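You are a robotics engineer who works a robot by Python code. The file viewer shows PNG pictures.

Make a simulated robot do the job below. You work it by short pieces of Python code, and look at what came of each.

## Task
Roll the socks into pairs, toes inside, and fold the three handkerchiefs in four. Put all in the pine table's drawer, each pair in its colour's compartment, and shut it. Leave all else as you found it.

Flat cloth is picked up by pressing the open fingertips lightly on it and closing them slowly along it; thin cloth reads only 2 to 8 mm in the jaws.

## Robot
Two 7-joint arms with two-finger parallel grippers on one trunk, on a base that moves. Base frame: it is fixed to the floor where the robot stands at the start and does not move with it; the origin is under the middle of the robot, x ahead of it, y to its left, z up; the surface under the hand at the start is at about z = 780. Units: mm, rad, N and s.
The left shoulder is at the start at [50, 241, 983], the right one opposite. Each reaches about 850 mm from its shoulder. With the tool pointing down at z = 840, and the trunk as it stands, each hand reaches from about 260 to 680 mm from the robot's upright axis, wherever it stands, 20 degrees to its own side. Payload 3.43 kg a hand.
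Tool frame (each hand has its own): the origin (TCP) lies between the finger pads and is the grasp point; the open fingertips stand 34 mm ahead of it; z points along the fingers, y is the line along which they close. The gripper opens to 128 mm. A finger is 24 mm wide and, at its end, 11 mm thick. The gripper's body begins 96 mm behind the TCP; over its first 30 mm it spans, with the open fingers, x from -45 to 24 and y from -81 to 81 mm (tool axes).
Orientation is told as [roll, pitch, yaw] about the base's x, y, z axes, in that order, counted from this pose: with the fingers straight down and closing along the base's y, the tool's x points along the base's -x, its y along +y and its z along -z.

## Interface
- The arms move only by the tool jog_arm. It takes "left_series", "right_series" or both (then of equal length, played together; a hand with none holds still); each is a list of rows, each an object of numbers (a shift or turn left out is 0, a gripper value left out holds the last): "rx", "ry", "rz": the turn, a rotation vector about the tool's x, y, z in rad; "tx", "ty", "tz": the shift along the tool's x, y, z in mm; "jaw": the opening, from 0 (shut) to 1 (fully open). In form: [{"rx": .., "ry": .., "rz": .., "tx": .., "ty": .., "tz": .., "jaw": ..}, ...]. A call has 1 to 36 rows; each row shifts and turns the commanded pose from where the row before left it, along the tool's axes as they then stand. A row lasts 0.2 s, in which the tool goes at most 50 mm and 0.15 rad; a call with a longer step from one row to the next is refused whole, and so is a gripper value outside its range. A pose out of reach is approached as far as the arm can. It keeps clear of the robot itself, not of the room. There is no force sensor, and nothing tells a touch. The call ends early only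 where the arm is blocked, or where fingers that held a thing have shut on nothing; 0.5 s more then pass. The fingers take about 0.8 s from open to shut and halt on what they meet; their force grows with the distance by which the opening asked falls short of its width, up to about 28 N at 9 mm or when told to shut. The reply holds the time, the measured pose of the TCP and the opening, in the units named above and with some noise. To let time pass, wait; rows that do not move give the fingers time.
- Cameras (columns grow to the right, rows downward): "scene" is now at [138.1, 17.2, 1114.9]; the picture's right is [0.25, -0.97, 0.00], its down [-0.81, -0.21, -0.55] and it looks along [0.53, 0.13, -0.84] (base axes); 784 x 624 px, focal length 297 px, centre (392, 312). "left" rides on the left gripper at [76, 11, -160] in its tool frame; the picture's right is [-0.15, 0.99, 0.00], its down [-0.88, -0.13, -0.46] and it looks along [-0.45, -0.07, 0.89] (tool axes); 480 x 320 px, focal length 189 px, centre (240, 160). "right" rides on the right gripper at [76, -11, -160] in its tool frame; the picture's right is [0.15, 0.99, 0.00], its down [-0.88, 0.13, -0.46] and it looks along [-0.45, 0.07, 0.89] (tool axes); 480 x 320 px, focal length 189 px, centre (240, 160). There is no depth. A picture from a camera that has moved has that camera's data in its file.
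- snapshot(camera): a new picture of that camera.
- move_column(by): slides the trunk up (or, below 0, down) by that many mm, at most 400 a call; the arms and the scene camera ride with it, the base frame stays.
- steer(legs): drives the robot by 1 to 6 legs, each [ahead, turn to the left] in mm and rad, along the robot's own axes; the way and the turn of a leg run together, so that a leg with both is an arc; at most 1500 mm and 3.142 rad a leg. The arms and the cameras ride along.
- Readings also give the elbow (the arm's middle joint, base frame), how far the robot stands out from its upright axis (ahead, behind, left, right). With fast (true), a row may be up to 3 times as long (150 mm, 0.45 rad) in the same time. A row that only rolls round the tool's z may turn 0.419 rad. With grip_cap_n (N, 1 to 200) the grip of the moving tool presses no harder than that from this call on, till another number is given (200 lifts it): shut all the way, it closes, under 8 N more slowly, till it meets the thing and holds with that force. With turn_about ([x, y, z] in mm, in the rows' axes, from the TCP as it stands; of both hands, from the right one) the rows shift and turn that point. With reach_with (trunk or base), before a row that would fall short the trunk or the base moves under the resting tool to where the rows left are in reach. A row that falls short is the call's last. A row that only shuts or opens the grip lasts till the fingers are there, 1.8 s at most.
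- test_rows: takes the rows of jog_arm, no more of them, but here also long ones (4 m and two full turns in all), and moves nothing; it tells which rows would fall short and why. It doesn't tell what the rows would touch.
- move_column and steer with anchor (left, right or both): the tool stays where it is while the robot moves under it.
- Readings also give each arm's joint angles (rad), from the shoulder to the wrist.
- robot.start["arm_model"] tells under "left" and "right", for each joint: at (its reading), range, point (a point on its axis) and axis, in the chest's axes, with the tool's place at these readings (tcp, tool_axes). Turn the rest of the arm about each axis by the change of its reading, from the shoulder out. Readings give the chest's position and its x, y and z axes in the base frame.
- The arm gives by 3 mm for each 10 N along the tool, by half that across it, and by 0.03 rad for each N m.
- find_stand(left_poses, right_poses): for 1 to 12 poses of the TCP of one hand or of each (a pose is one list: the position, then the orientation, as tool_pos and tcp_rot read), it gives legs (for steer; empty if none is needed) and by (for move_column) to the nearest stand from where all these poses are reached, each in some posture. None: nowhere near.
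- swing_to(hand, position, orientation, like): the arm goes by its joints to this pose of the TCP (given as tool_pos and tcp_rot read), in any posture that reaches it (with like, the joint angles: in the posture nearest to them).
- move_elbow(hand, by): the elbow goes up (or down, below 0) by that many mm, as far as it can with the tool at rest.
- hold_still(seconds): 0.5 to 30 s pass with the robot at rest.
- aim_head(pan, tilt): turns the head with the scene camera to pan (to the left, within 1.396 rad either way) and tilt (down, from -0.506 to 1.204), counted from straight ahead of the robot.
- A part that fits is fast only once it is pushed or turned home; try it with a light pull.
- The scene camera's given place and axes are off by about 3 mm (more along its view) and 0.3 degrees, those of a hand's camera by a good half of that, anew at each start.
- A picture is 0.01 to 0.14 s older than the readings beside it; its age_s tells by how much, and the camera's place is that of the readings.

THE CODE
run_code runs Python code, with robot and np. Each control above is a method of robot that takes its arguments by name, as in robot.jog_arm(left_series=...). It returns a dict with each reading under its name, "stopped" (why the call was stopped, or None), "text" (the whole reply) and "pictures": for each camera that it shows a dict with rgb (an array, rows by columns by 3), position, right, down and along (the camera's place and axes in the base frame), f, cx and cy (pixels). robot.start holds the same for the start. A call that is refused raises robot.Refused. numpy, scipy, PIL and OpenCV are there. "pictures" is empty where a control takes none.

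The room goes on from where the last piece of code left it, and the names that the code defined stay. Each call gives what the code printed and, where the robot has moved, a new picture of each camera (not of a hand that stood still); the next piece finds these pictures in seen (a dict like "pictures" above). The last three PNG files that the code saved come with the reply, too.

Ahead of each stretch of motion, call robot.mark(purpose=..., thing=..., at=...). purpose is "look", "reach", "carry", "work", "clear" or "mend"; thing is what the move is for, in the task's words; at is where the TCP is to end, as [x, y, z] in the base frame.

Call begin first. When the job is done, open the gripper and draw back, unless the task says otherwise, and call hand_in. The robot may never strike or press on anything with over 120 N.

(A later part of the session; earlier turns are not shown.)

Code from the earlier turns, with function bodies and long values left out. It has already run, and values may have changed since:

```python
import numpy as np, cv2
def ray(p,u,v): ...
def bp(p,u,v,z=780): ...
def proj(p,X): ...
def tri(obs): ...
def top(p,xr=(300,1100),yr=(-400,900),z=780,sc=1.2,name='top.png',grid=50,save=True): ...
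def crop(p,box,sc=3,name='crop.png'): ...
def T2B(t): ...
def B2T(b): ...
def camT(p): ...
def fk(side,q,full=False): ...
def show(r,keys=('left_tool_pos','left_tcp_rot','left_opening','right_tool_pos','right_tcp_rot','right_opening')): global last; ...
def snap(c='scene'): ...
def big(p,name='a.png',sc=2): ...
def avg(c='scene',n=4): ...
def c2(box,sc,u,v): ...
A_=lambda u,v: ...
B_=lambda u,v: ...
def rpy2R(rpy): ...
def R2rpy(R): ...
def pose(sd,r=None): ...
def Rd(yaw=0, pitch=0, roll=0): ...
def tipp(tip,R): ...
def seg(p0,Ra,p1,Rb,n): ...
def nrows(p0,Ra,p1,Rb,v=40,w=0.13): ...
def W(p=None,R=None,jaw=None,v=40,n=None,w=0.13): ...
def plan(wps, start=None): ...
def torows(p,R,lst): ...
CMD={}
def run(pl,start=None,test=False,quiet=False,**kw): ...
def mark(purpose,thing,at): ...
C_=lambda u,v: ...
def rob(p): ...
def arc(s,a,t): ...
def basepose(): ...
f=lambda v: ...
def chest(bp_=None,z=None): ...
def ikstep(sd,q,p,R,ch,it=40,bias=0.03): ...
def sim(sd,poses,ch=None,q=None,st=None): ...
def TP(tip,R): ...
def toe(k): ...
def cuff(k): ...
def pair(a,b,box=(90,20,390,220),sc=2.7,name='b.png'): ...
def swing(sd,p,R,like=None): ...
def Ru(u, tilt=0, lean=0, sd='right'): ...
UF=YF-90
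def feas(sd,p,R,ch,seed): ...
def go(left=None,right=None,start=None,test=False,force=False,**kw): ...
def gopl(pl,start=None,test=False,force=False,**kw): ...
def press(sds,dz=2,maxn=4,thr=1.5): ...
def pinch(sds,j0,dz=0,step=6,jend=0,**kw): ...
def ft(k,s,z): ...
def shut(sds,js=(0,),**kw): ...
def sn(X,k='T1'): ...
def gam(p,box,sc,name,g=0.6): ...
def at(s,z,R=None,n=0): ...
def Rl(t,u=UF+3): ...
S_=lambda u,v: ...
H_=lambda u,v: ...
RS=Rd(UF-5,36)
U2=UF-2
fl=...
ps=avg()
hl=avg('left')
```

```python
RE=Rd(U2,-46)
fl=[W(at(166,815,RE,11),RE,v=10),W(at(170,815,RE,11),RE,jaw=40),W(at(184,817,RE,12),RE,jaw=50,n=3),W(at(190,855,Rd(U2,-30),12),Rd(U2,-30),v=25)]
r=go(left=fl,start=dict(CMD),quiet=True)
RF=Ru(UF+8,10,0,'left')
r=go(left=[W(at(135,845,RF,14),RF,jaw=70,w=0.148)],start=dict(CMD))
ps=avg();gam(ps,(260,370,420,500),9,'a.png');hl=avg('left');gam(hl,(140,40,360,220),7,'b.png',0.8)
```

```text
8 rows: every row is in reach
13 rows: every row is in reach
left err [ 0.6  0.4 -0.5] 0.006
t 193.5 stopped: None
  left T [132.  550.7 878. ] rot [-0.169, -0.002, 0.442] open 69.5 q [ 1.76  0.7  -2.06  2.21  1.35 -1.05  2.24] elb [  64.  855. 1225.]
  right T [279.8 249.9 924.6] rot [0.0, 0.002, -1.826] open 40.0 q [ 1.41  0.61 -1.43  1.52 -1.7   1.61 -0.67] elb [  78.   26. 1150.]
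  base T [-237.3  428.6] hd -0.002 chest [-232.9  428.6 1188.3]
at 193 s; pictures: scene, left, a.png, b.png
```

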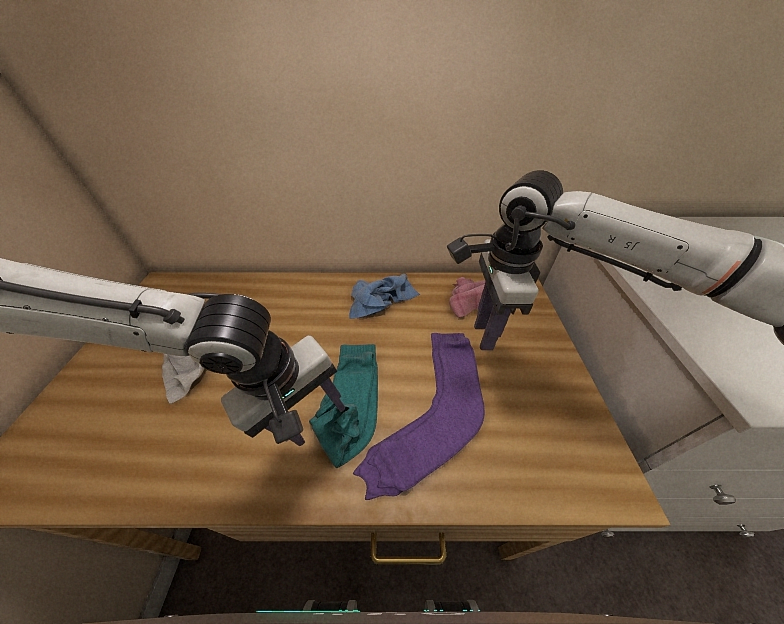

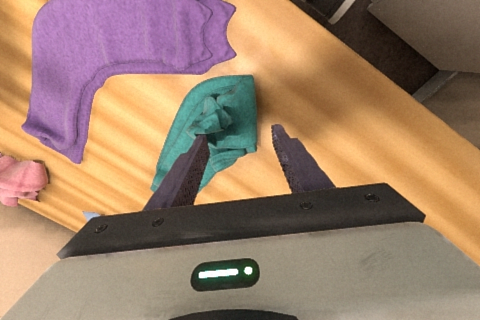

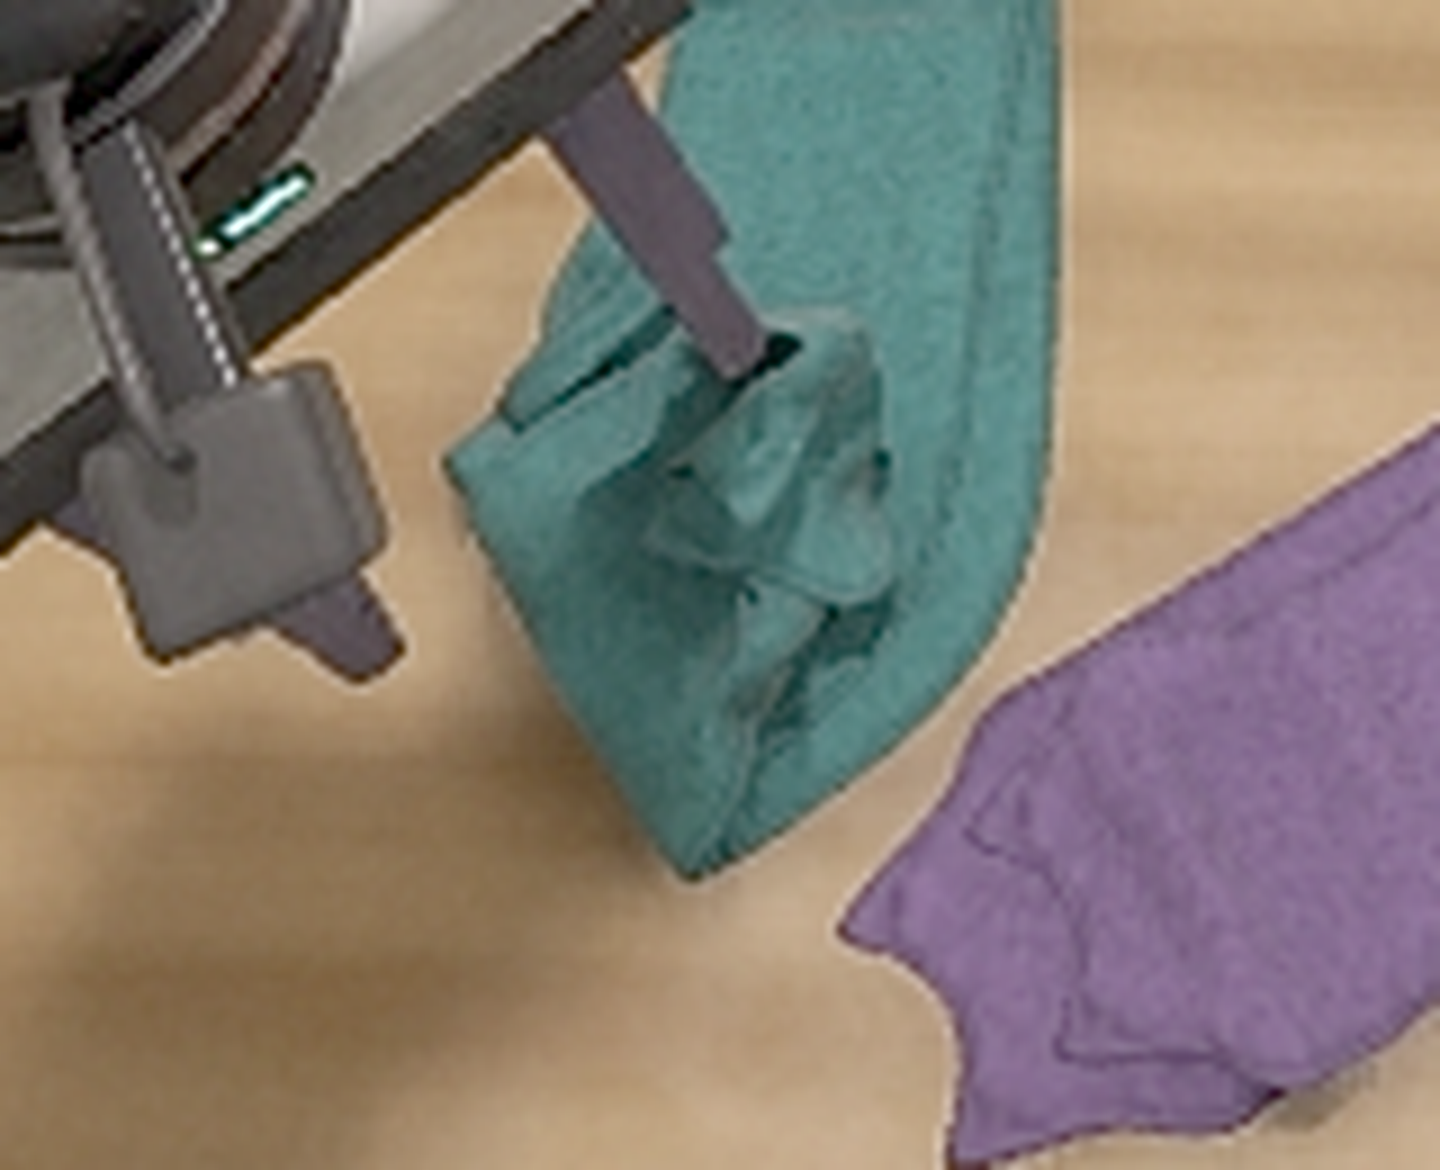

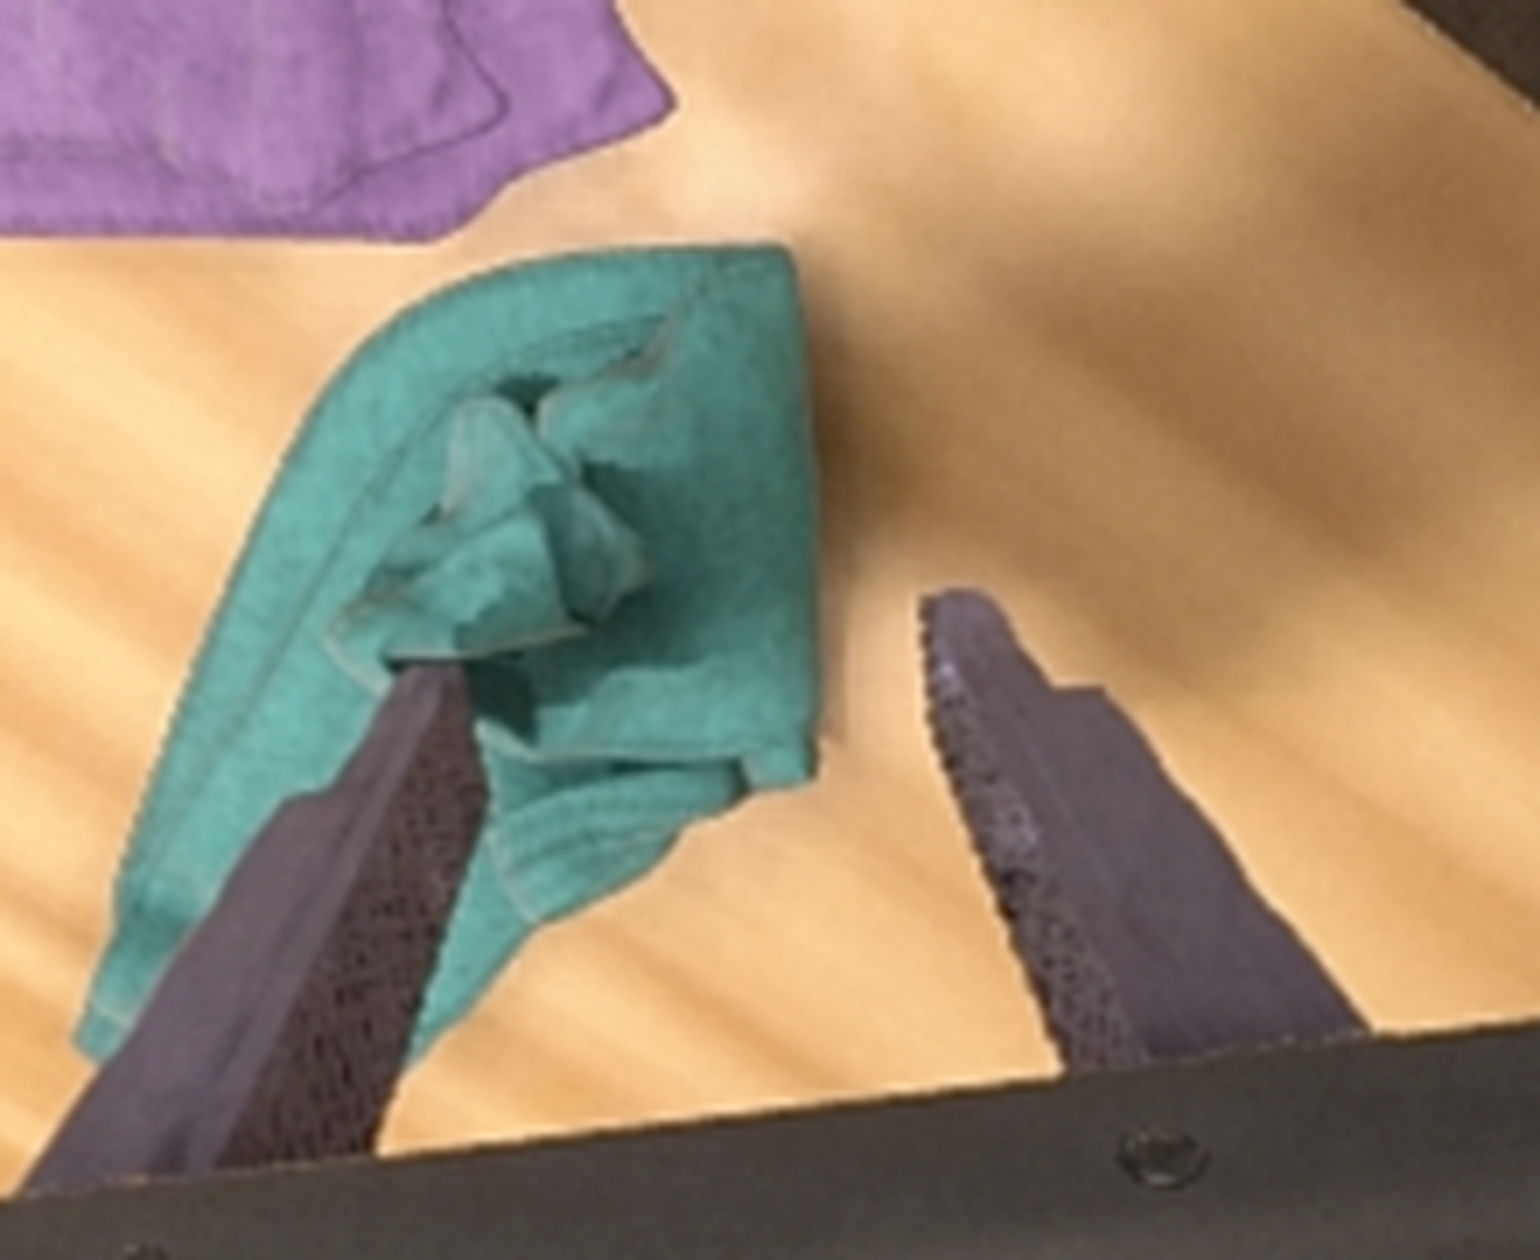

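```python
top(ps,xr=(30,400),yr=(380,680),z=790,sc=3.5,name='c.png')
for uv in [(790,245),(818,770),(330,640),(640,570)]: print(sn(bp(hl,*c2((140,40),7,*uv),792)))
RF=Ru(UF+4,12,0,'left')
r=go(left=[W(at(138,822,RF,8),RF,jaw=50,n=2),W(at(138,796,RF,8),v=13),W(at(138,790,RF,8),v=4)],start=dict(CMD))
hl=avg('left');gam(hl,(140,40,360,220),7,'b.png',0.8)
```

```text
[127.9 -47.2 792. ]
[119.8  49.6 792. ]
[220.8  27.4 792. ]
[155.3   9.8 792. ]
6 rows: every row is in reach
left err [-0.3  0.4  0.1] 0.003
t 195.1 stopped: None
  left T [127.3 546.2 823.4] rot [-0.209, -0.002, 0.372] open 49.6 q [ 1.62  0.68 -2.13  2.16  1.14 -0.95  2.24] elb [  70.  851. 1192.]
  right T [279.5 250.1 924.6] rot [0.0, 0.002, -1.826] open 40.0 q [ 1.41  0.61 -1.43  1.52 -1.7   1.61 -0.67] elb [  78.   26. 1150.]
  base T [-237.3  428.6] hd -0.002 chest [-233.1  428.7 1189.5]
at 195 s; pictures: scene, left, c.png, b.png
```

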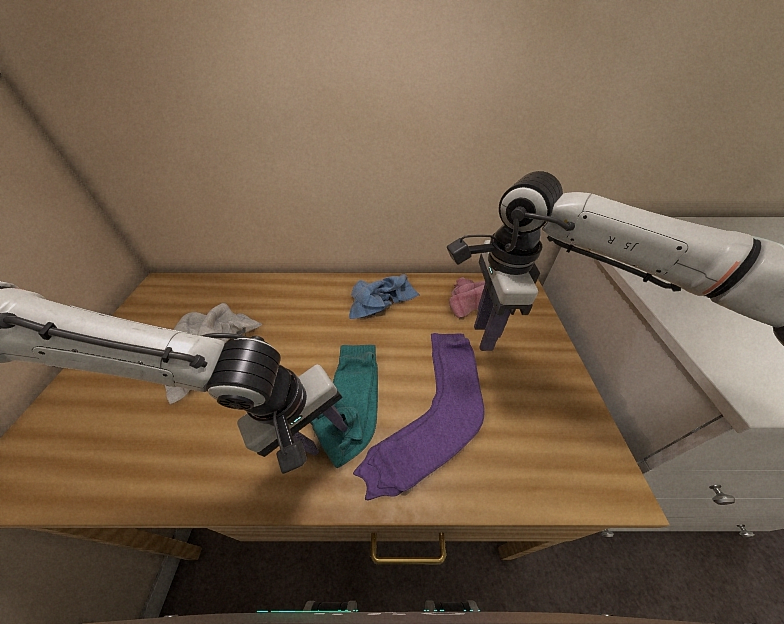

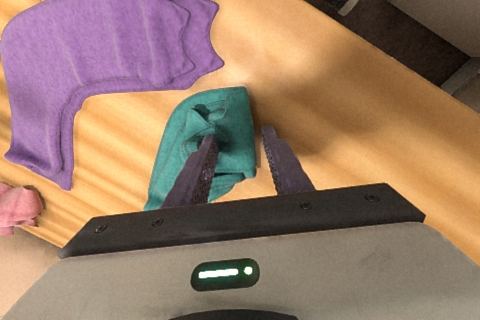

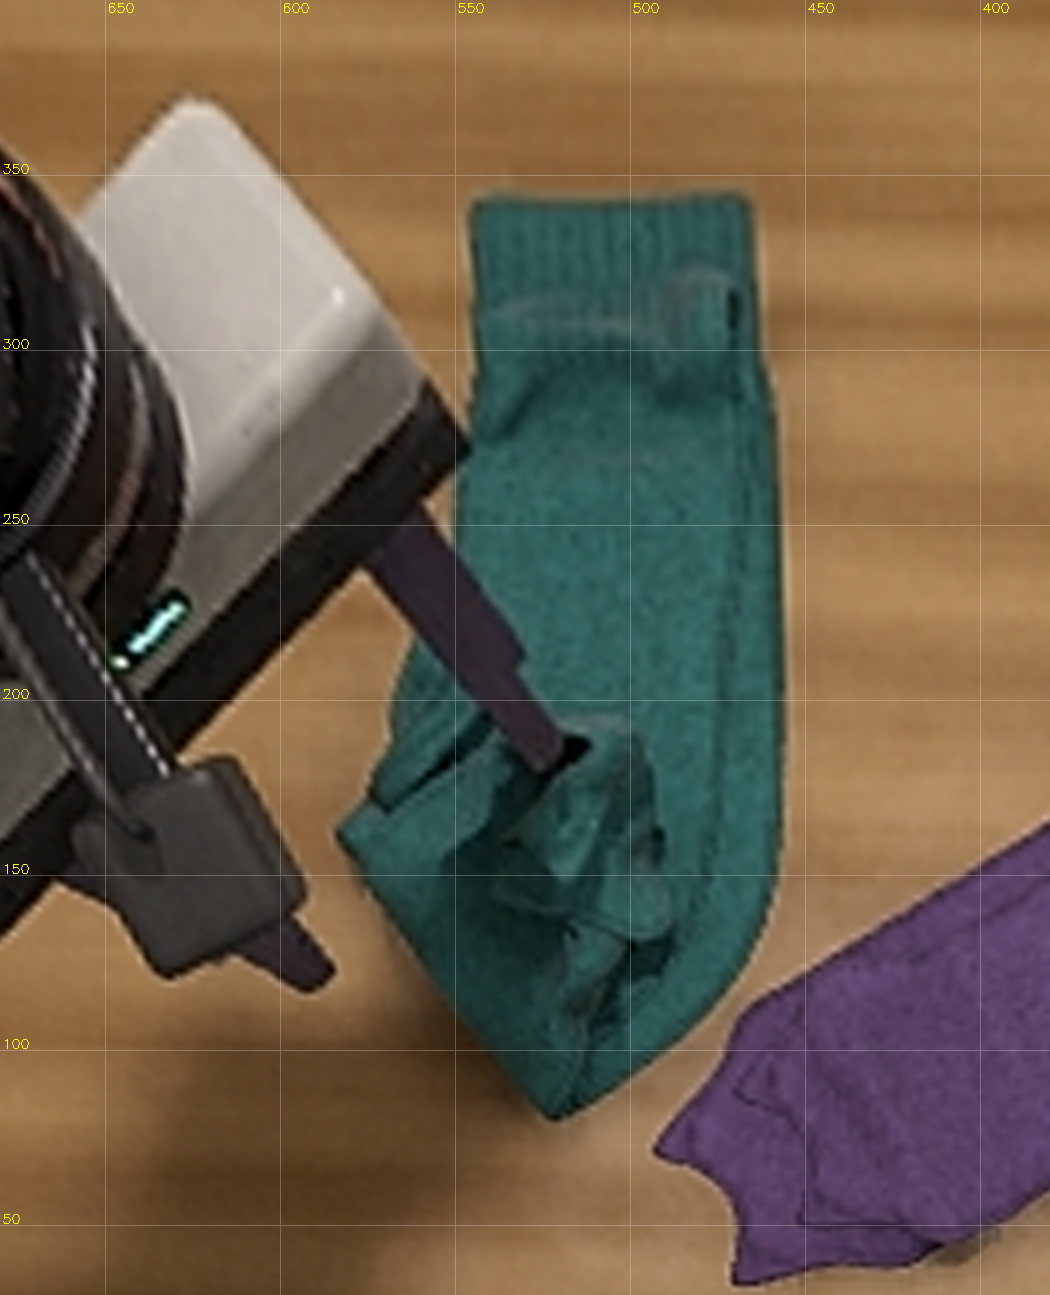

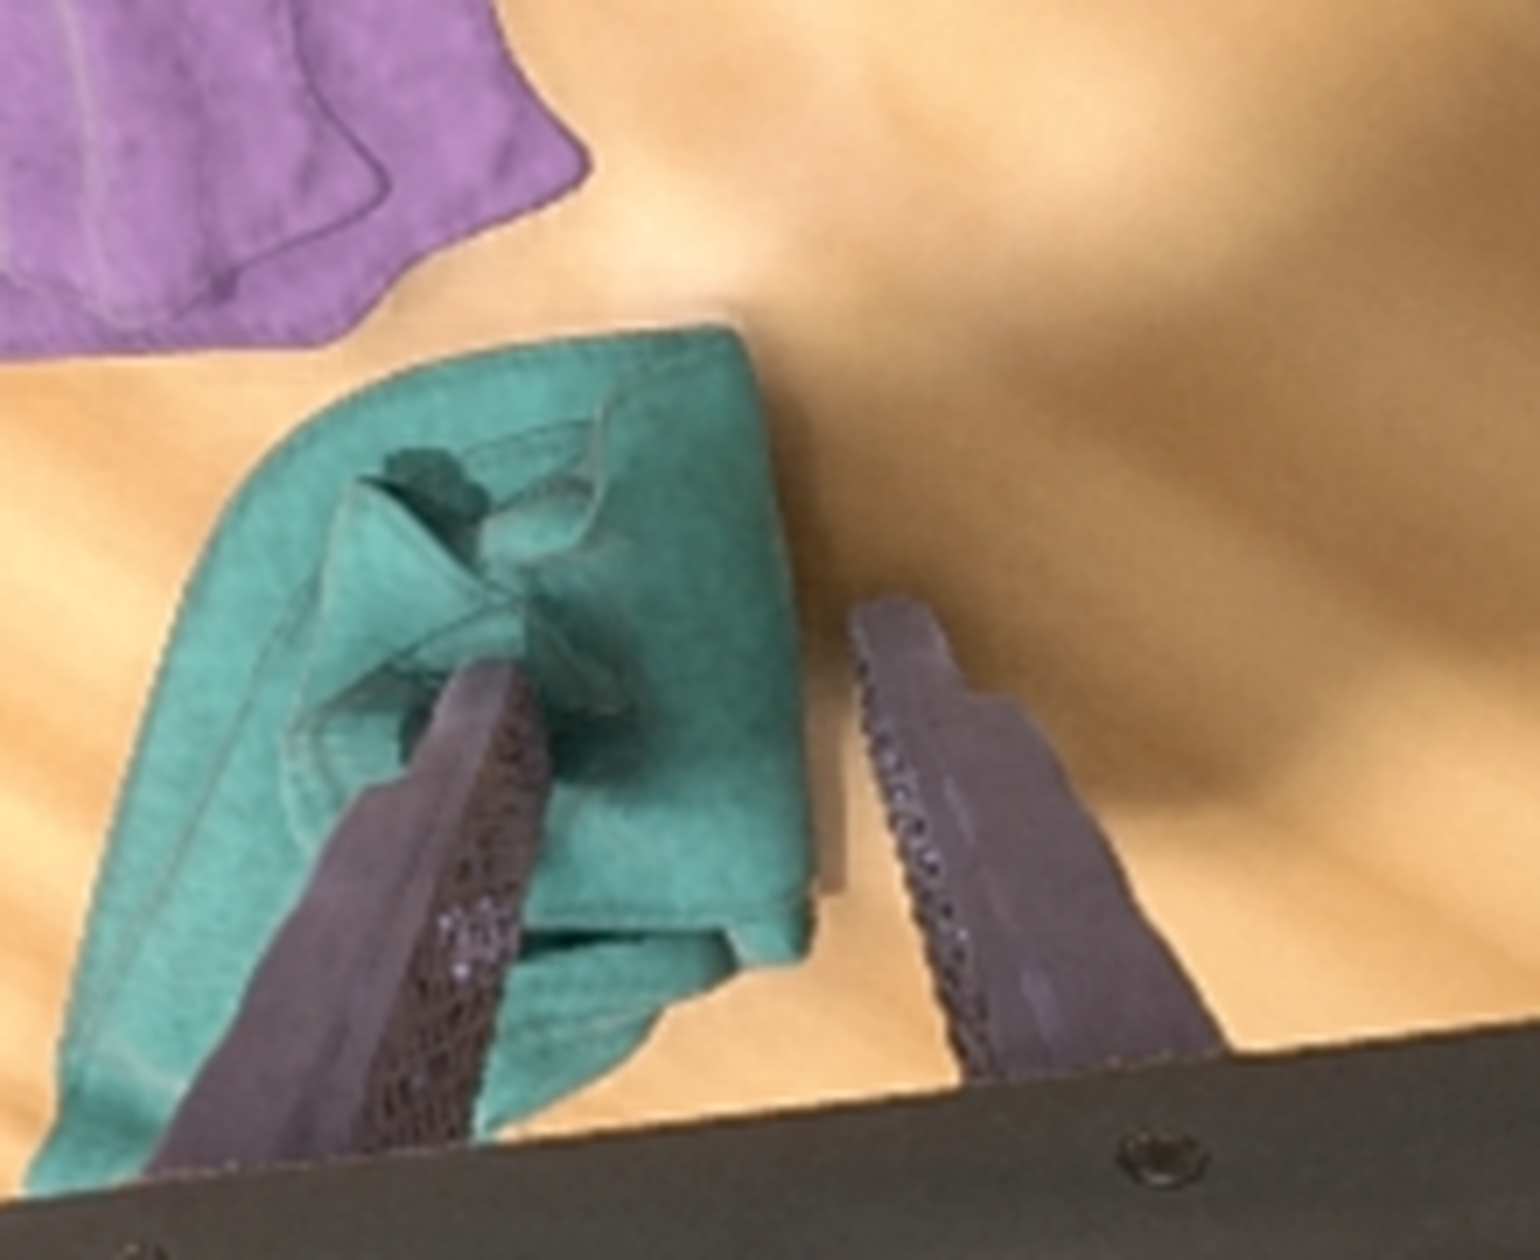

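```python
import inspect
print(pose('left'),pose('right'))
```

```text
(array([127.25211689, 546.22034816, 823.4       ]), array([[-0.80898356, -0.57470153,  0.12354657],
       [-0.58782787,  0.79162469, -0.1666996 ],
       [-0.002     , -0.20748135, -0.97823693]])) (array([279.52906803, 250.05387445, 924.6       ]), array([[-1.16898297e-03,  9.99999317e-01, -2.33796905e-06],
       [ 9.99997317e-01,  1.16898531e-03,  1.99999730e-03],
       [ 1.99999867e-03, -1.08420217e-19, -9.99998000e-01]]))
at 195 s; pictures: none, as the robot has not moved
```

```python
ps=avg('scene');pl_=avg('left')
big(ps,'a.png',1.6);big(pl_,'b.png',2.5)
top(ps,(-20,640),(0,1000),781,1.3,'c.png')
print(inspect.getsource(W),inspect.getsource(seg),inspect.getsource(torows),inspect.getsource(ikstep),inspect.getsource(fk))
```

```text
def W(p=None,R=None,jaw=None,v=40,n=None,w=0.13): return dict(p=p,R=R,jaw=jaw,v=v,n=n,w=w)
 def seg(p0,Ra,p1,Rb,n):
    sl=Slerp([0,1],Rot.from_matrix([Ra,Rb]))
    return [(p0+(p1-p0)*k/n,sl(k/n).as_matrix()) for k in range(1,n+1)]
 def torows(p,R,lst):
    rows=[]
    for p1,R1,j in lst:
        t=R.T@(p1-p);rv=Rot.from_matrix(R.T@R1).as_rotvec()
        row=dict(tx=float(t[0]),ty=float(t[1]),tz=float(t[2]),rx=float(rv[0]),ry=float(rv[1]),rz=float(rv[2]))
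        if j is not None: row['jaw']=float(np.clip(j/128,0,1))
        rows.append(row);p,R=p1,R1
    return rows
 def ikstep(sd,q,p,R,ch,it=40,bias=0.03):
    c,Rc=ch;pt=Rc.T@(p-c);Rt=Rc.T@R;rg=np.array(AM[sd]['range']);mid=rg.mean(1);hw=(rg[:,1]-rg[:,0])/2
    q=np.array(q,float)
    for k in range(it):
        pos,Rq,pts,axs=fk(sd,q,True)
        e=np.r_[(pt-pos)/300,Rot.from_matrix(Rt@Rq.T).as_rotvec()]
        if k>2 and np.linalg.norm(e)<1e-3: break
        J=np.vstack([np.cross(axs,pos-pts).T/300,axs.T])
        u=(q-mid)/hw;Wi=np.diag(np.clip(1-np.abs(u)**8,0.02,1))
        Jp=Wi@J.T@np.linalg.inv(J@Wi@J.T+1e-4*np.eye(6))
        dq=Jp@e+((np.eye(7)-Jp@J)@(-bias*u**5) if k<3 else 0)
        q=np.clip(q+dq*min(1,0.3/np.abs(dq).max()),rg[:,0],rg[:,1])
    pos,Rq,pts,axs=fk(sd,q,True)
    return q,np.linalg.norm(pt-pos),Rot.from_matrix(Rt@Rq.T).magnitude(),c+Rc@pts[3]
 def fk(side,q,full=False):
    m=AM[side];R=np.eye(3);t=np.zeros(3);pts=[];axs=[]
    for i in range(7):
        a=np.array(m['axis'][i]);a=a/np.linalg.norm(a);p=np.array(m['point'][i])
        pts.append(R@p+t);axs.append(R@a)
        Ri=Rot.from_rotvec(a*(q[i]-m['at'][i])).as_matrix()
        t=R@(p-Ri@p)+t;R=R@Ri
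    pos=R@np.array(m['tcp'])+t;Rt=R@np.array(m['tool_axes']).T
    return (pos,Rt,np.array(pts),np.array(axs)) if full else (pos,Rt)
at 195 s; pictures: a.png, b.png, c.png
```

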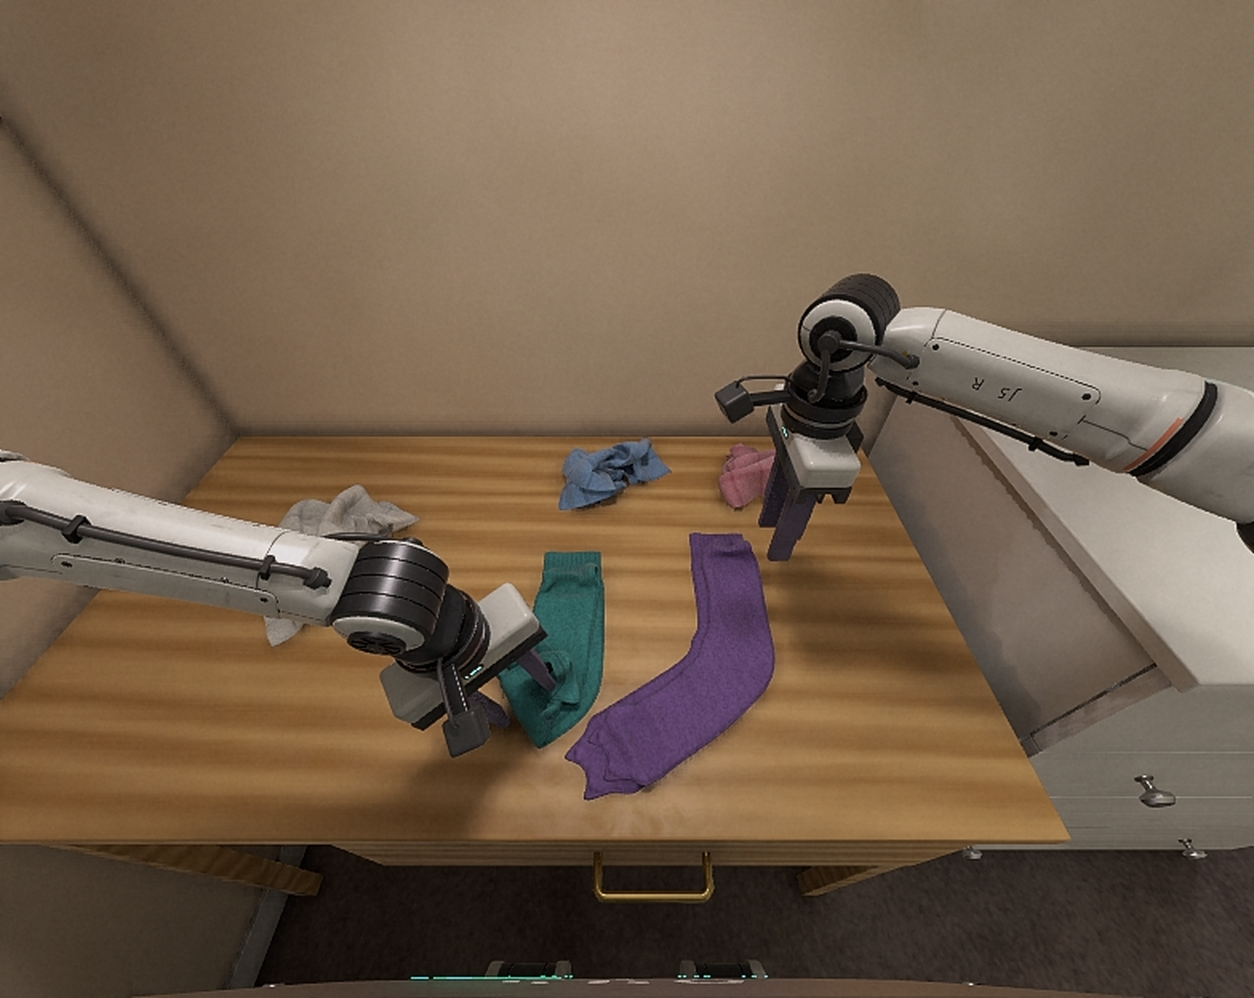

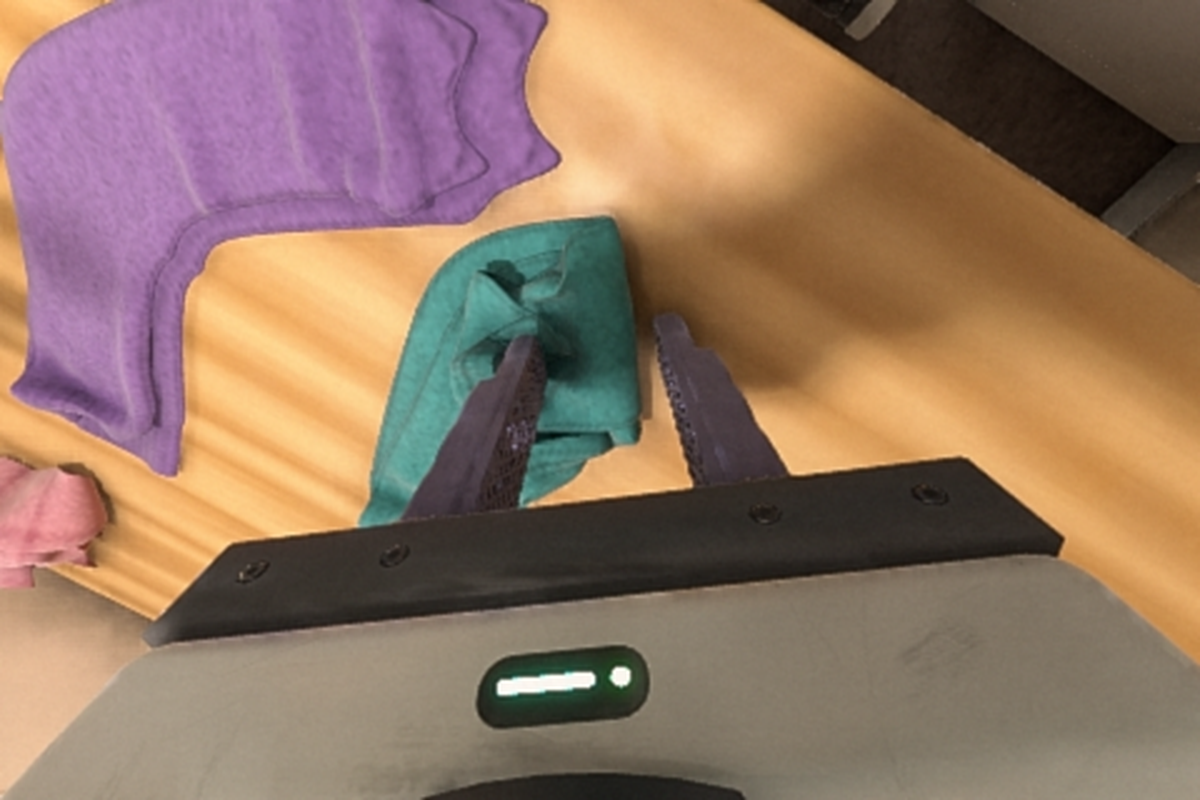

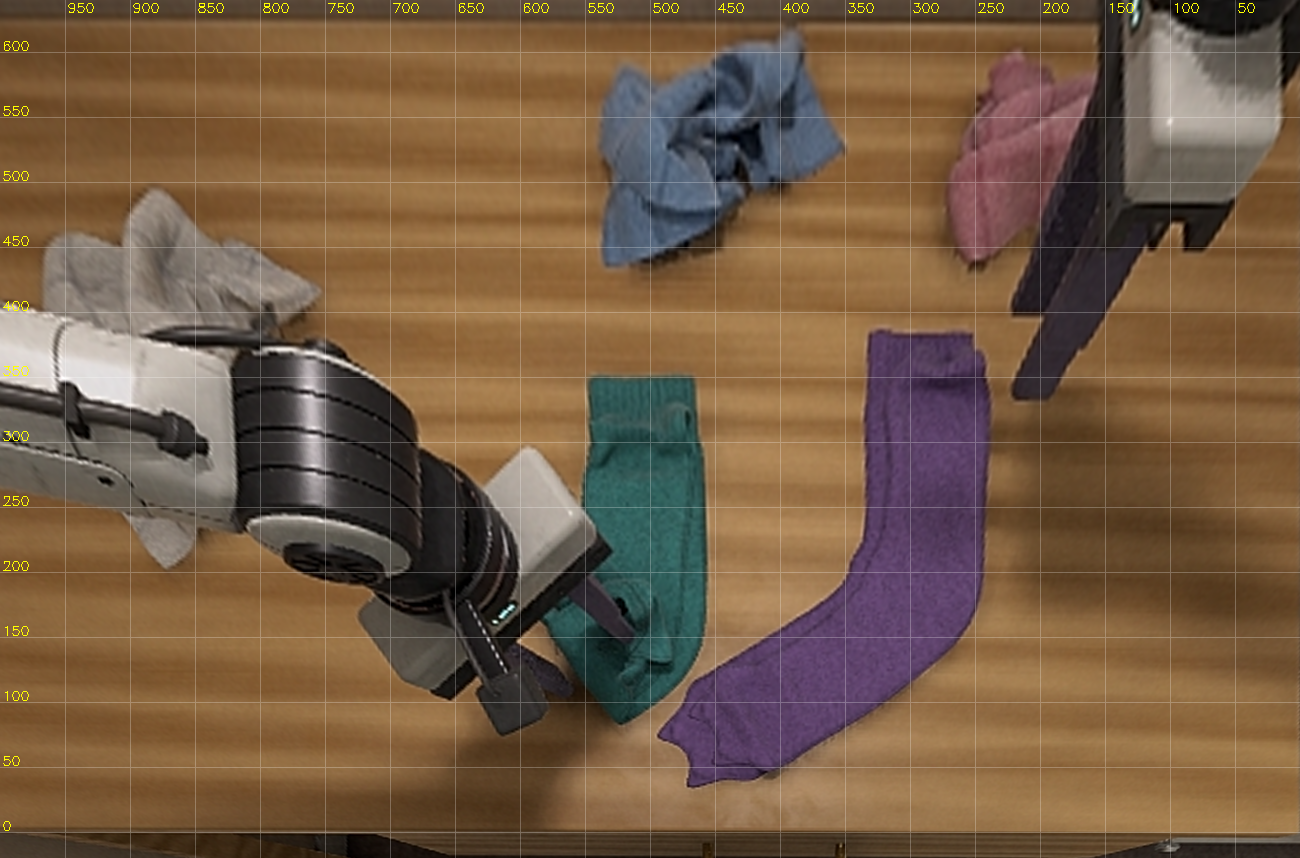

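```python
R1=Ru(UF+4,12,0,'left')
mark('reach','teal socks',at(138,785,R1,8))
pl={'left':[(at(138,z,R1,8),R1,j) for z,j in((789.5,38),(788.5,26),(787,14),(785.5,0),(784.5,0),(784.4,0),(784.4,0))]}
r=run(pl,start=dict(CMD))
p=avg('left');big(p,'b.png',2.5)
```

```text
left err [ 1.8 -1.   4.1] 0.01
t 197.2 stopped: None
  left T [129.3 544.8 821.8] rot [-0.218, -0.005, 0.37] open 7.5 q [ 1.61  0.68 -2.13  2.16  1.13 -0.94  2.24] elb [  70.  852. 1190.]
  right T [279.3 249.8 924.6] rot [0.0, 0.002, -1.826] open 40.0 q [ 1.41  0.61 -1.43  1.52 -1.7   1.61 -0.67] elb [  78.   26. 1150.]
  base T [-237.3  428.6] hd -0.002 chest [-233.5  428.4 1189.5]
at 197 s; pictures: scene, left, b.png
```

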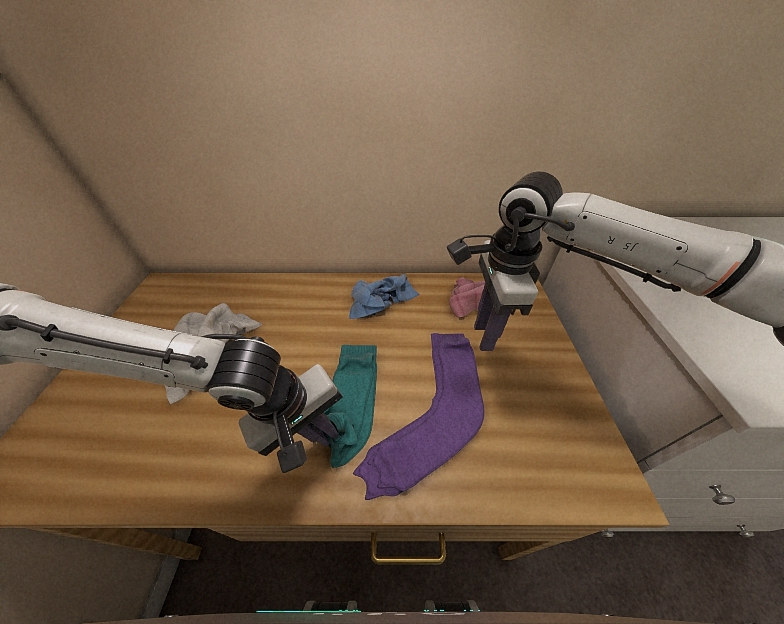

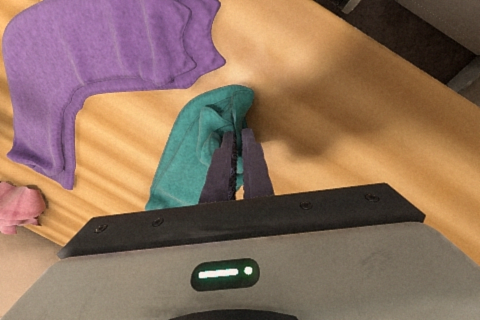

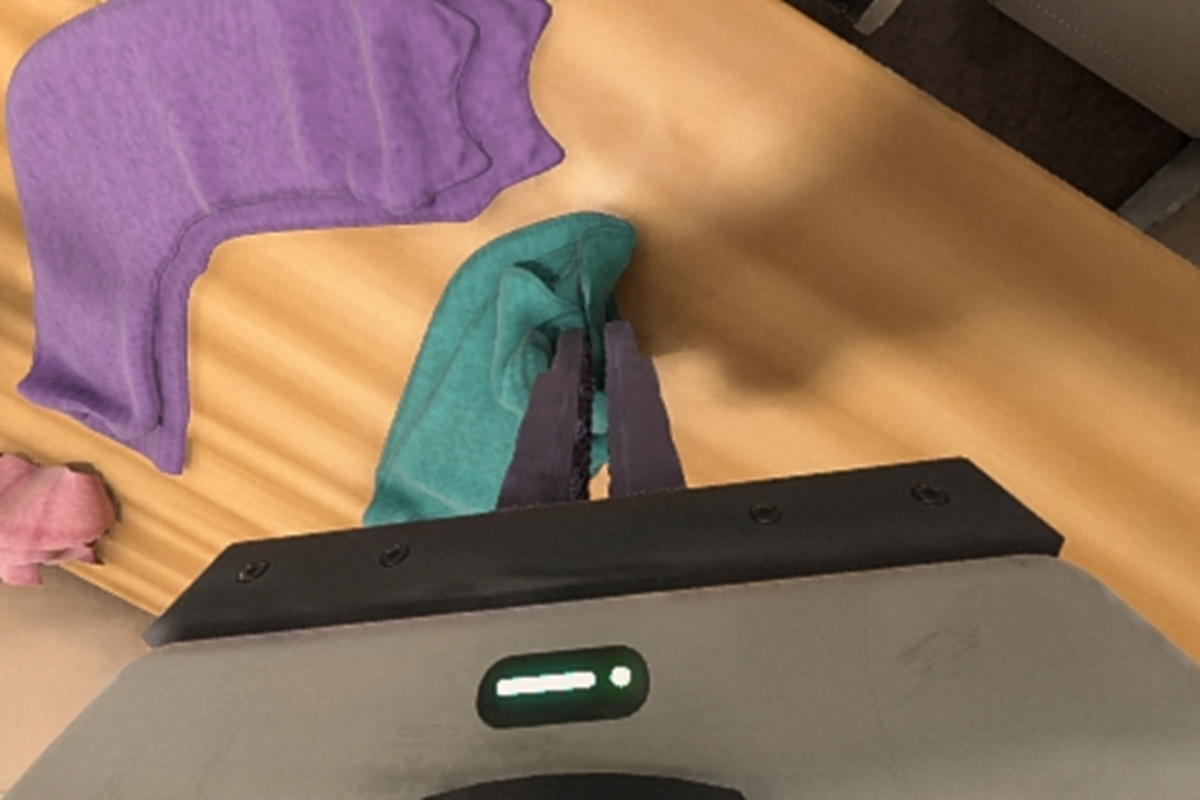

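```python
s0=np.array([132,540,0.]);e0=np.array([212,504,0.]);ux=(e0-s0)/np.linalg.norm(e0-s0)
def PT(x,z): return s0+ux*x+[0,0,781+z]
path=[(PT(6,30),Ru(-50,6,0,'left')),(PT(24,54),Ru(-40,-4,0,'left')),(PT(50,64),Ru(-26,-16,0,'left'))]
path2=[(PT(76,52),Ru(-12,-28,0,'left')),(PT(88,32),Ru(-3,-36,0,'left')),(PT(88,20),Ru(0,-38,0,'left'))]
sim('left',[TP(*a) for a in path+path2])
mark('work','teal socks',tipp(*path2[-1]))
r=go(left=[W(tipp(t,R),R,v=20) for t,R in path],start=dict(CMD))
p=avg('left');big(p,'b.png',2.5);ps=avg('scene');crop(ps,(260,300,480,500),4,'a.png');big(avg('right'),'c.png',2.5)
```

```text
[135. 540. 845.] q [ 1.67  0.6  -2.07  2.09  1.34 -1.06  2.24] bad 0.0 elb [  83.  829. 1207.]
   [156. 529. 869.] q [ 1.69  0.46 -1.99  1.88  1.61 -1.24  2.26] bad 0.0 elb [ 102.  789. 1216.]
   [186. 515. 878.] q [ 1.65  0.29 -1.95  1.5   1.86 -1.44  2.25] bad 0.0 elb [ 119.  741. 1205.]
   [217. 505. 863.] q [ 1.52  0.12 -1.93  1.    2.02 -1.63  2.19] bad 0.0 elb [ 126.  686. 1167.]
   [232. 503. 841.] q [ 1.38 -0.07 -1.92  0.48  2.08 -1.8   2.06] bad 0.0 elb [ 118.  629. 1124.]
   [233. 504. 828.] q [ 1.3  -0.19 -1.93  0.17  2.07 -1.88  1.95] bad 0.3 elb [ 104.  591. 1102.]
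7 rows: every row is in reach
left err [ 0.2  0.3 -0.5] 0.008
t 199.2 stopped: None
  left T [186.2 515.7 877.2] rot [0.281, -0.007, 0.864] open 7.0 q [ 1.67  0.29 -1.97  1.51  1.88 -1.42  2.26] elb [ 120.  739. 1209.]
  right T [279.6 250.1 924.7] rot [0.0, 0.002, -1.826] open 40.0 q [ 1.41  0.61 -1.43  1.52 -1.7   1.61 -0.67] elb [  78.   26. 1149.]
  base T [-237.3  428.6] hd -0.002 chest [-233.   428.6 1188.2]
at 199 s; pictures: scene, left, b.png, a.png, c.png
```

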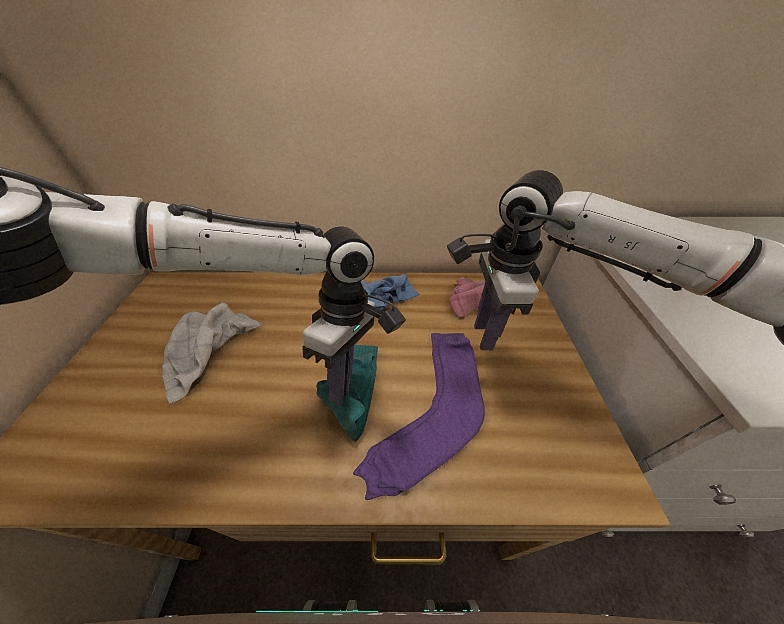

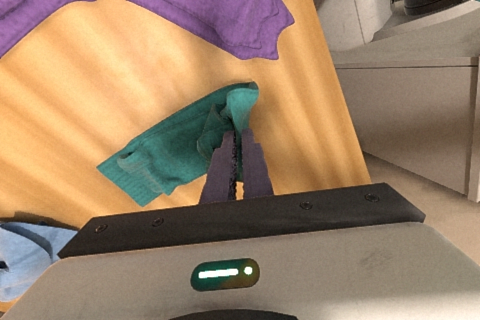

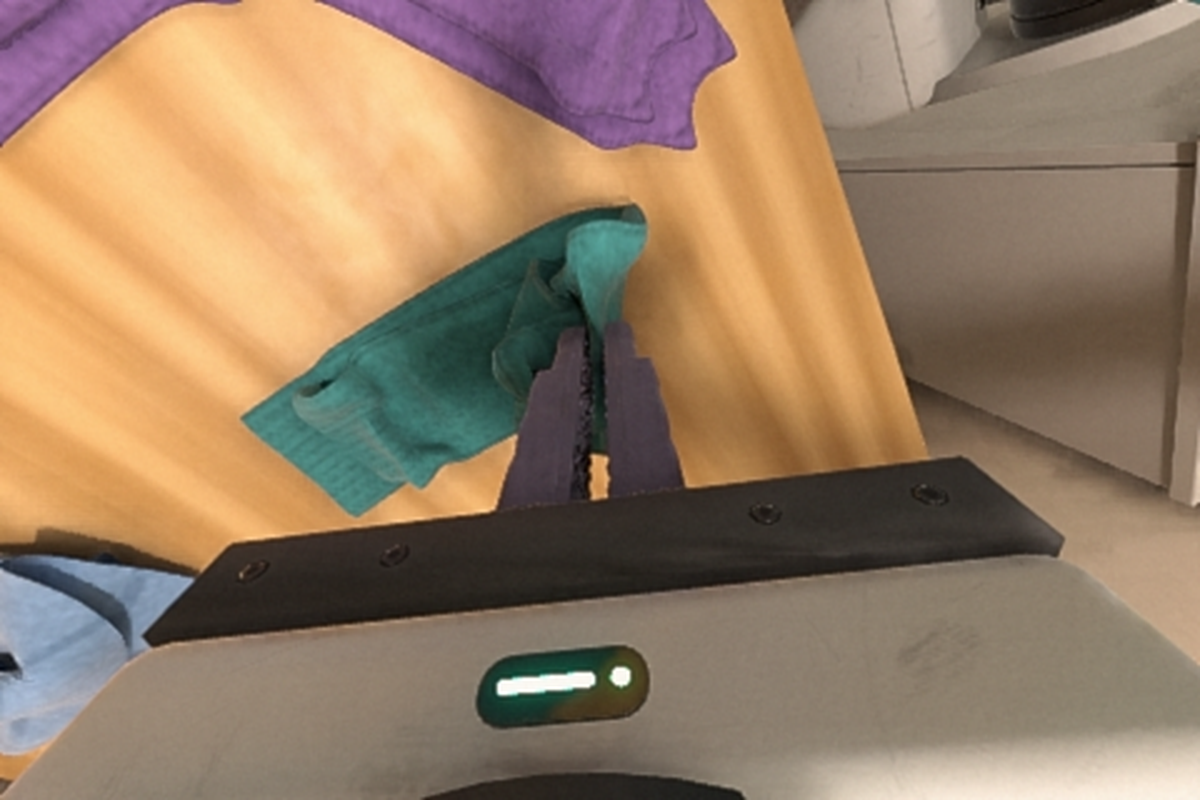

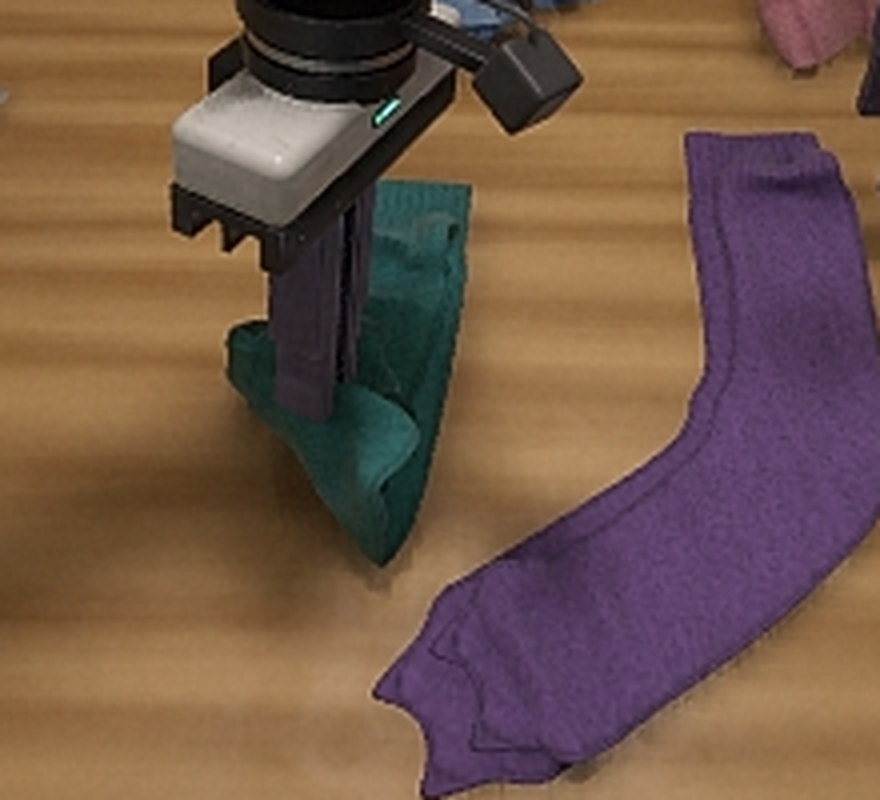

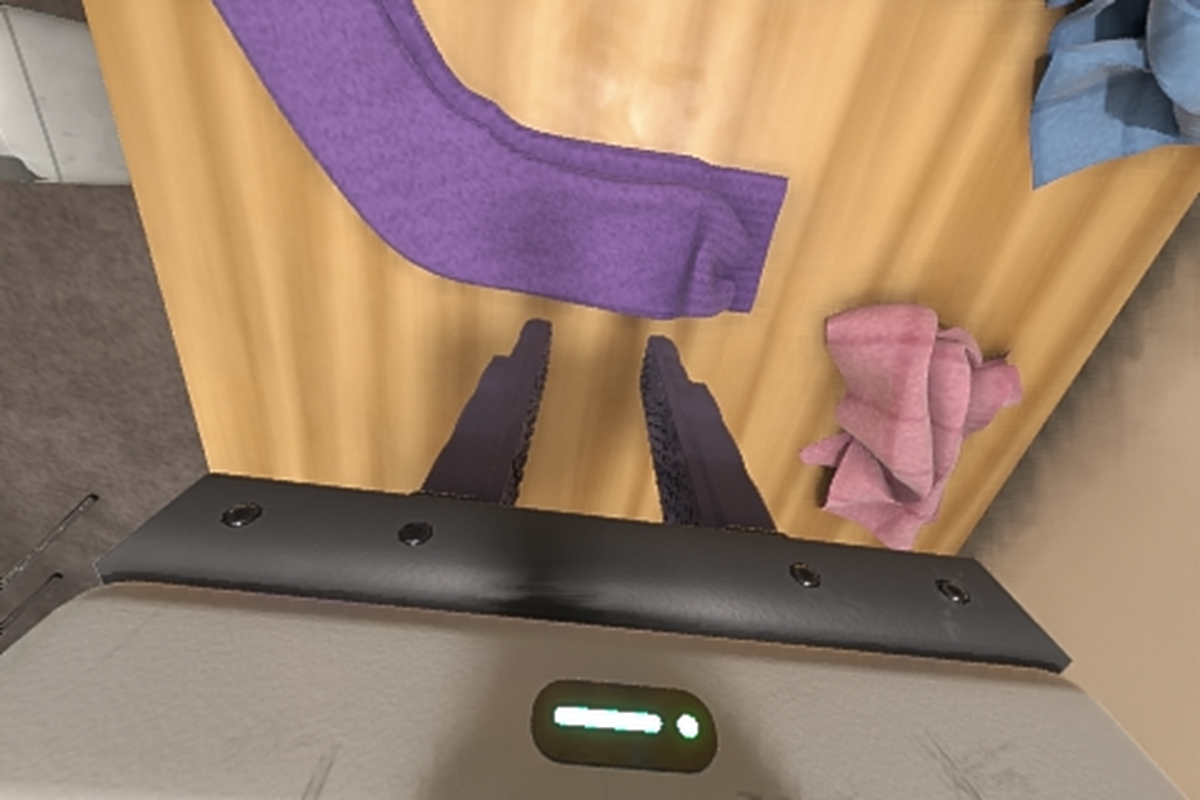

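```python
for z in (790,800,815): print(z,bp(p,198,144,z).round(),bp(p,213,104,z).round(),bp(p,205,160,z).round())
print(bp(p,255,83,783).round(),bp(p,98,167,783).round(),bp(p,143,206,783).round(),bp(p,205,177,783).round())
top(p,(60,380),(400,640),783,3,'c.png',grid=20)
gam(p,(150,60,300,210),6,'b.png',0.6)
```

```text
790 [224. 512. 790.] [176. 483. 790.] [232. 536. 790.]
800 [222. 508. 800.] [176. 481. 800.] [230. 532. 800.]
815 [220. 504. 815.] [177. 478. 815.] [227. 525. 815.]
[115. 496. 783.] [338. 458. 783.] [346. 537. 783.] [250. 561. 783.]
at 199 s; pictures: c.png, b.png
```

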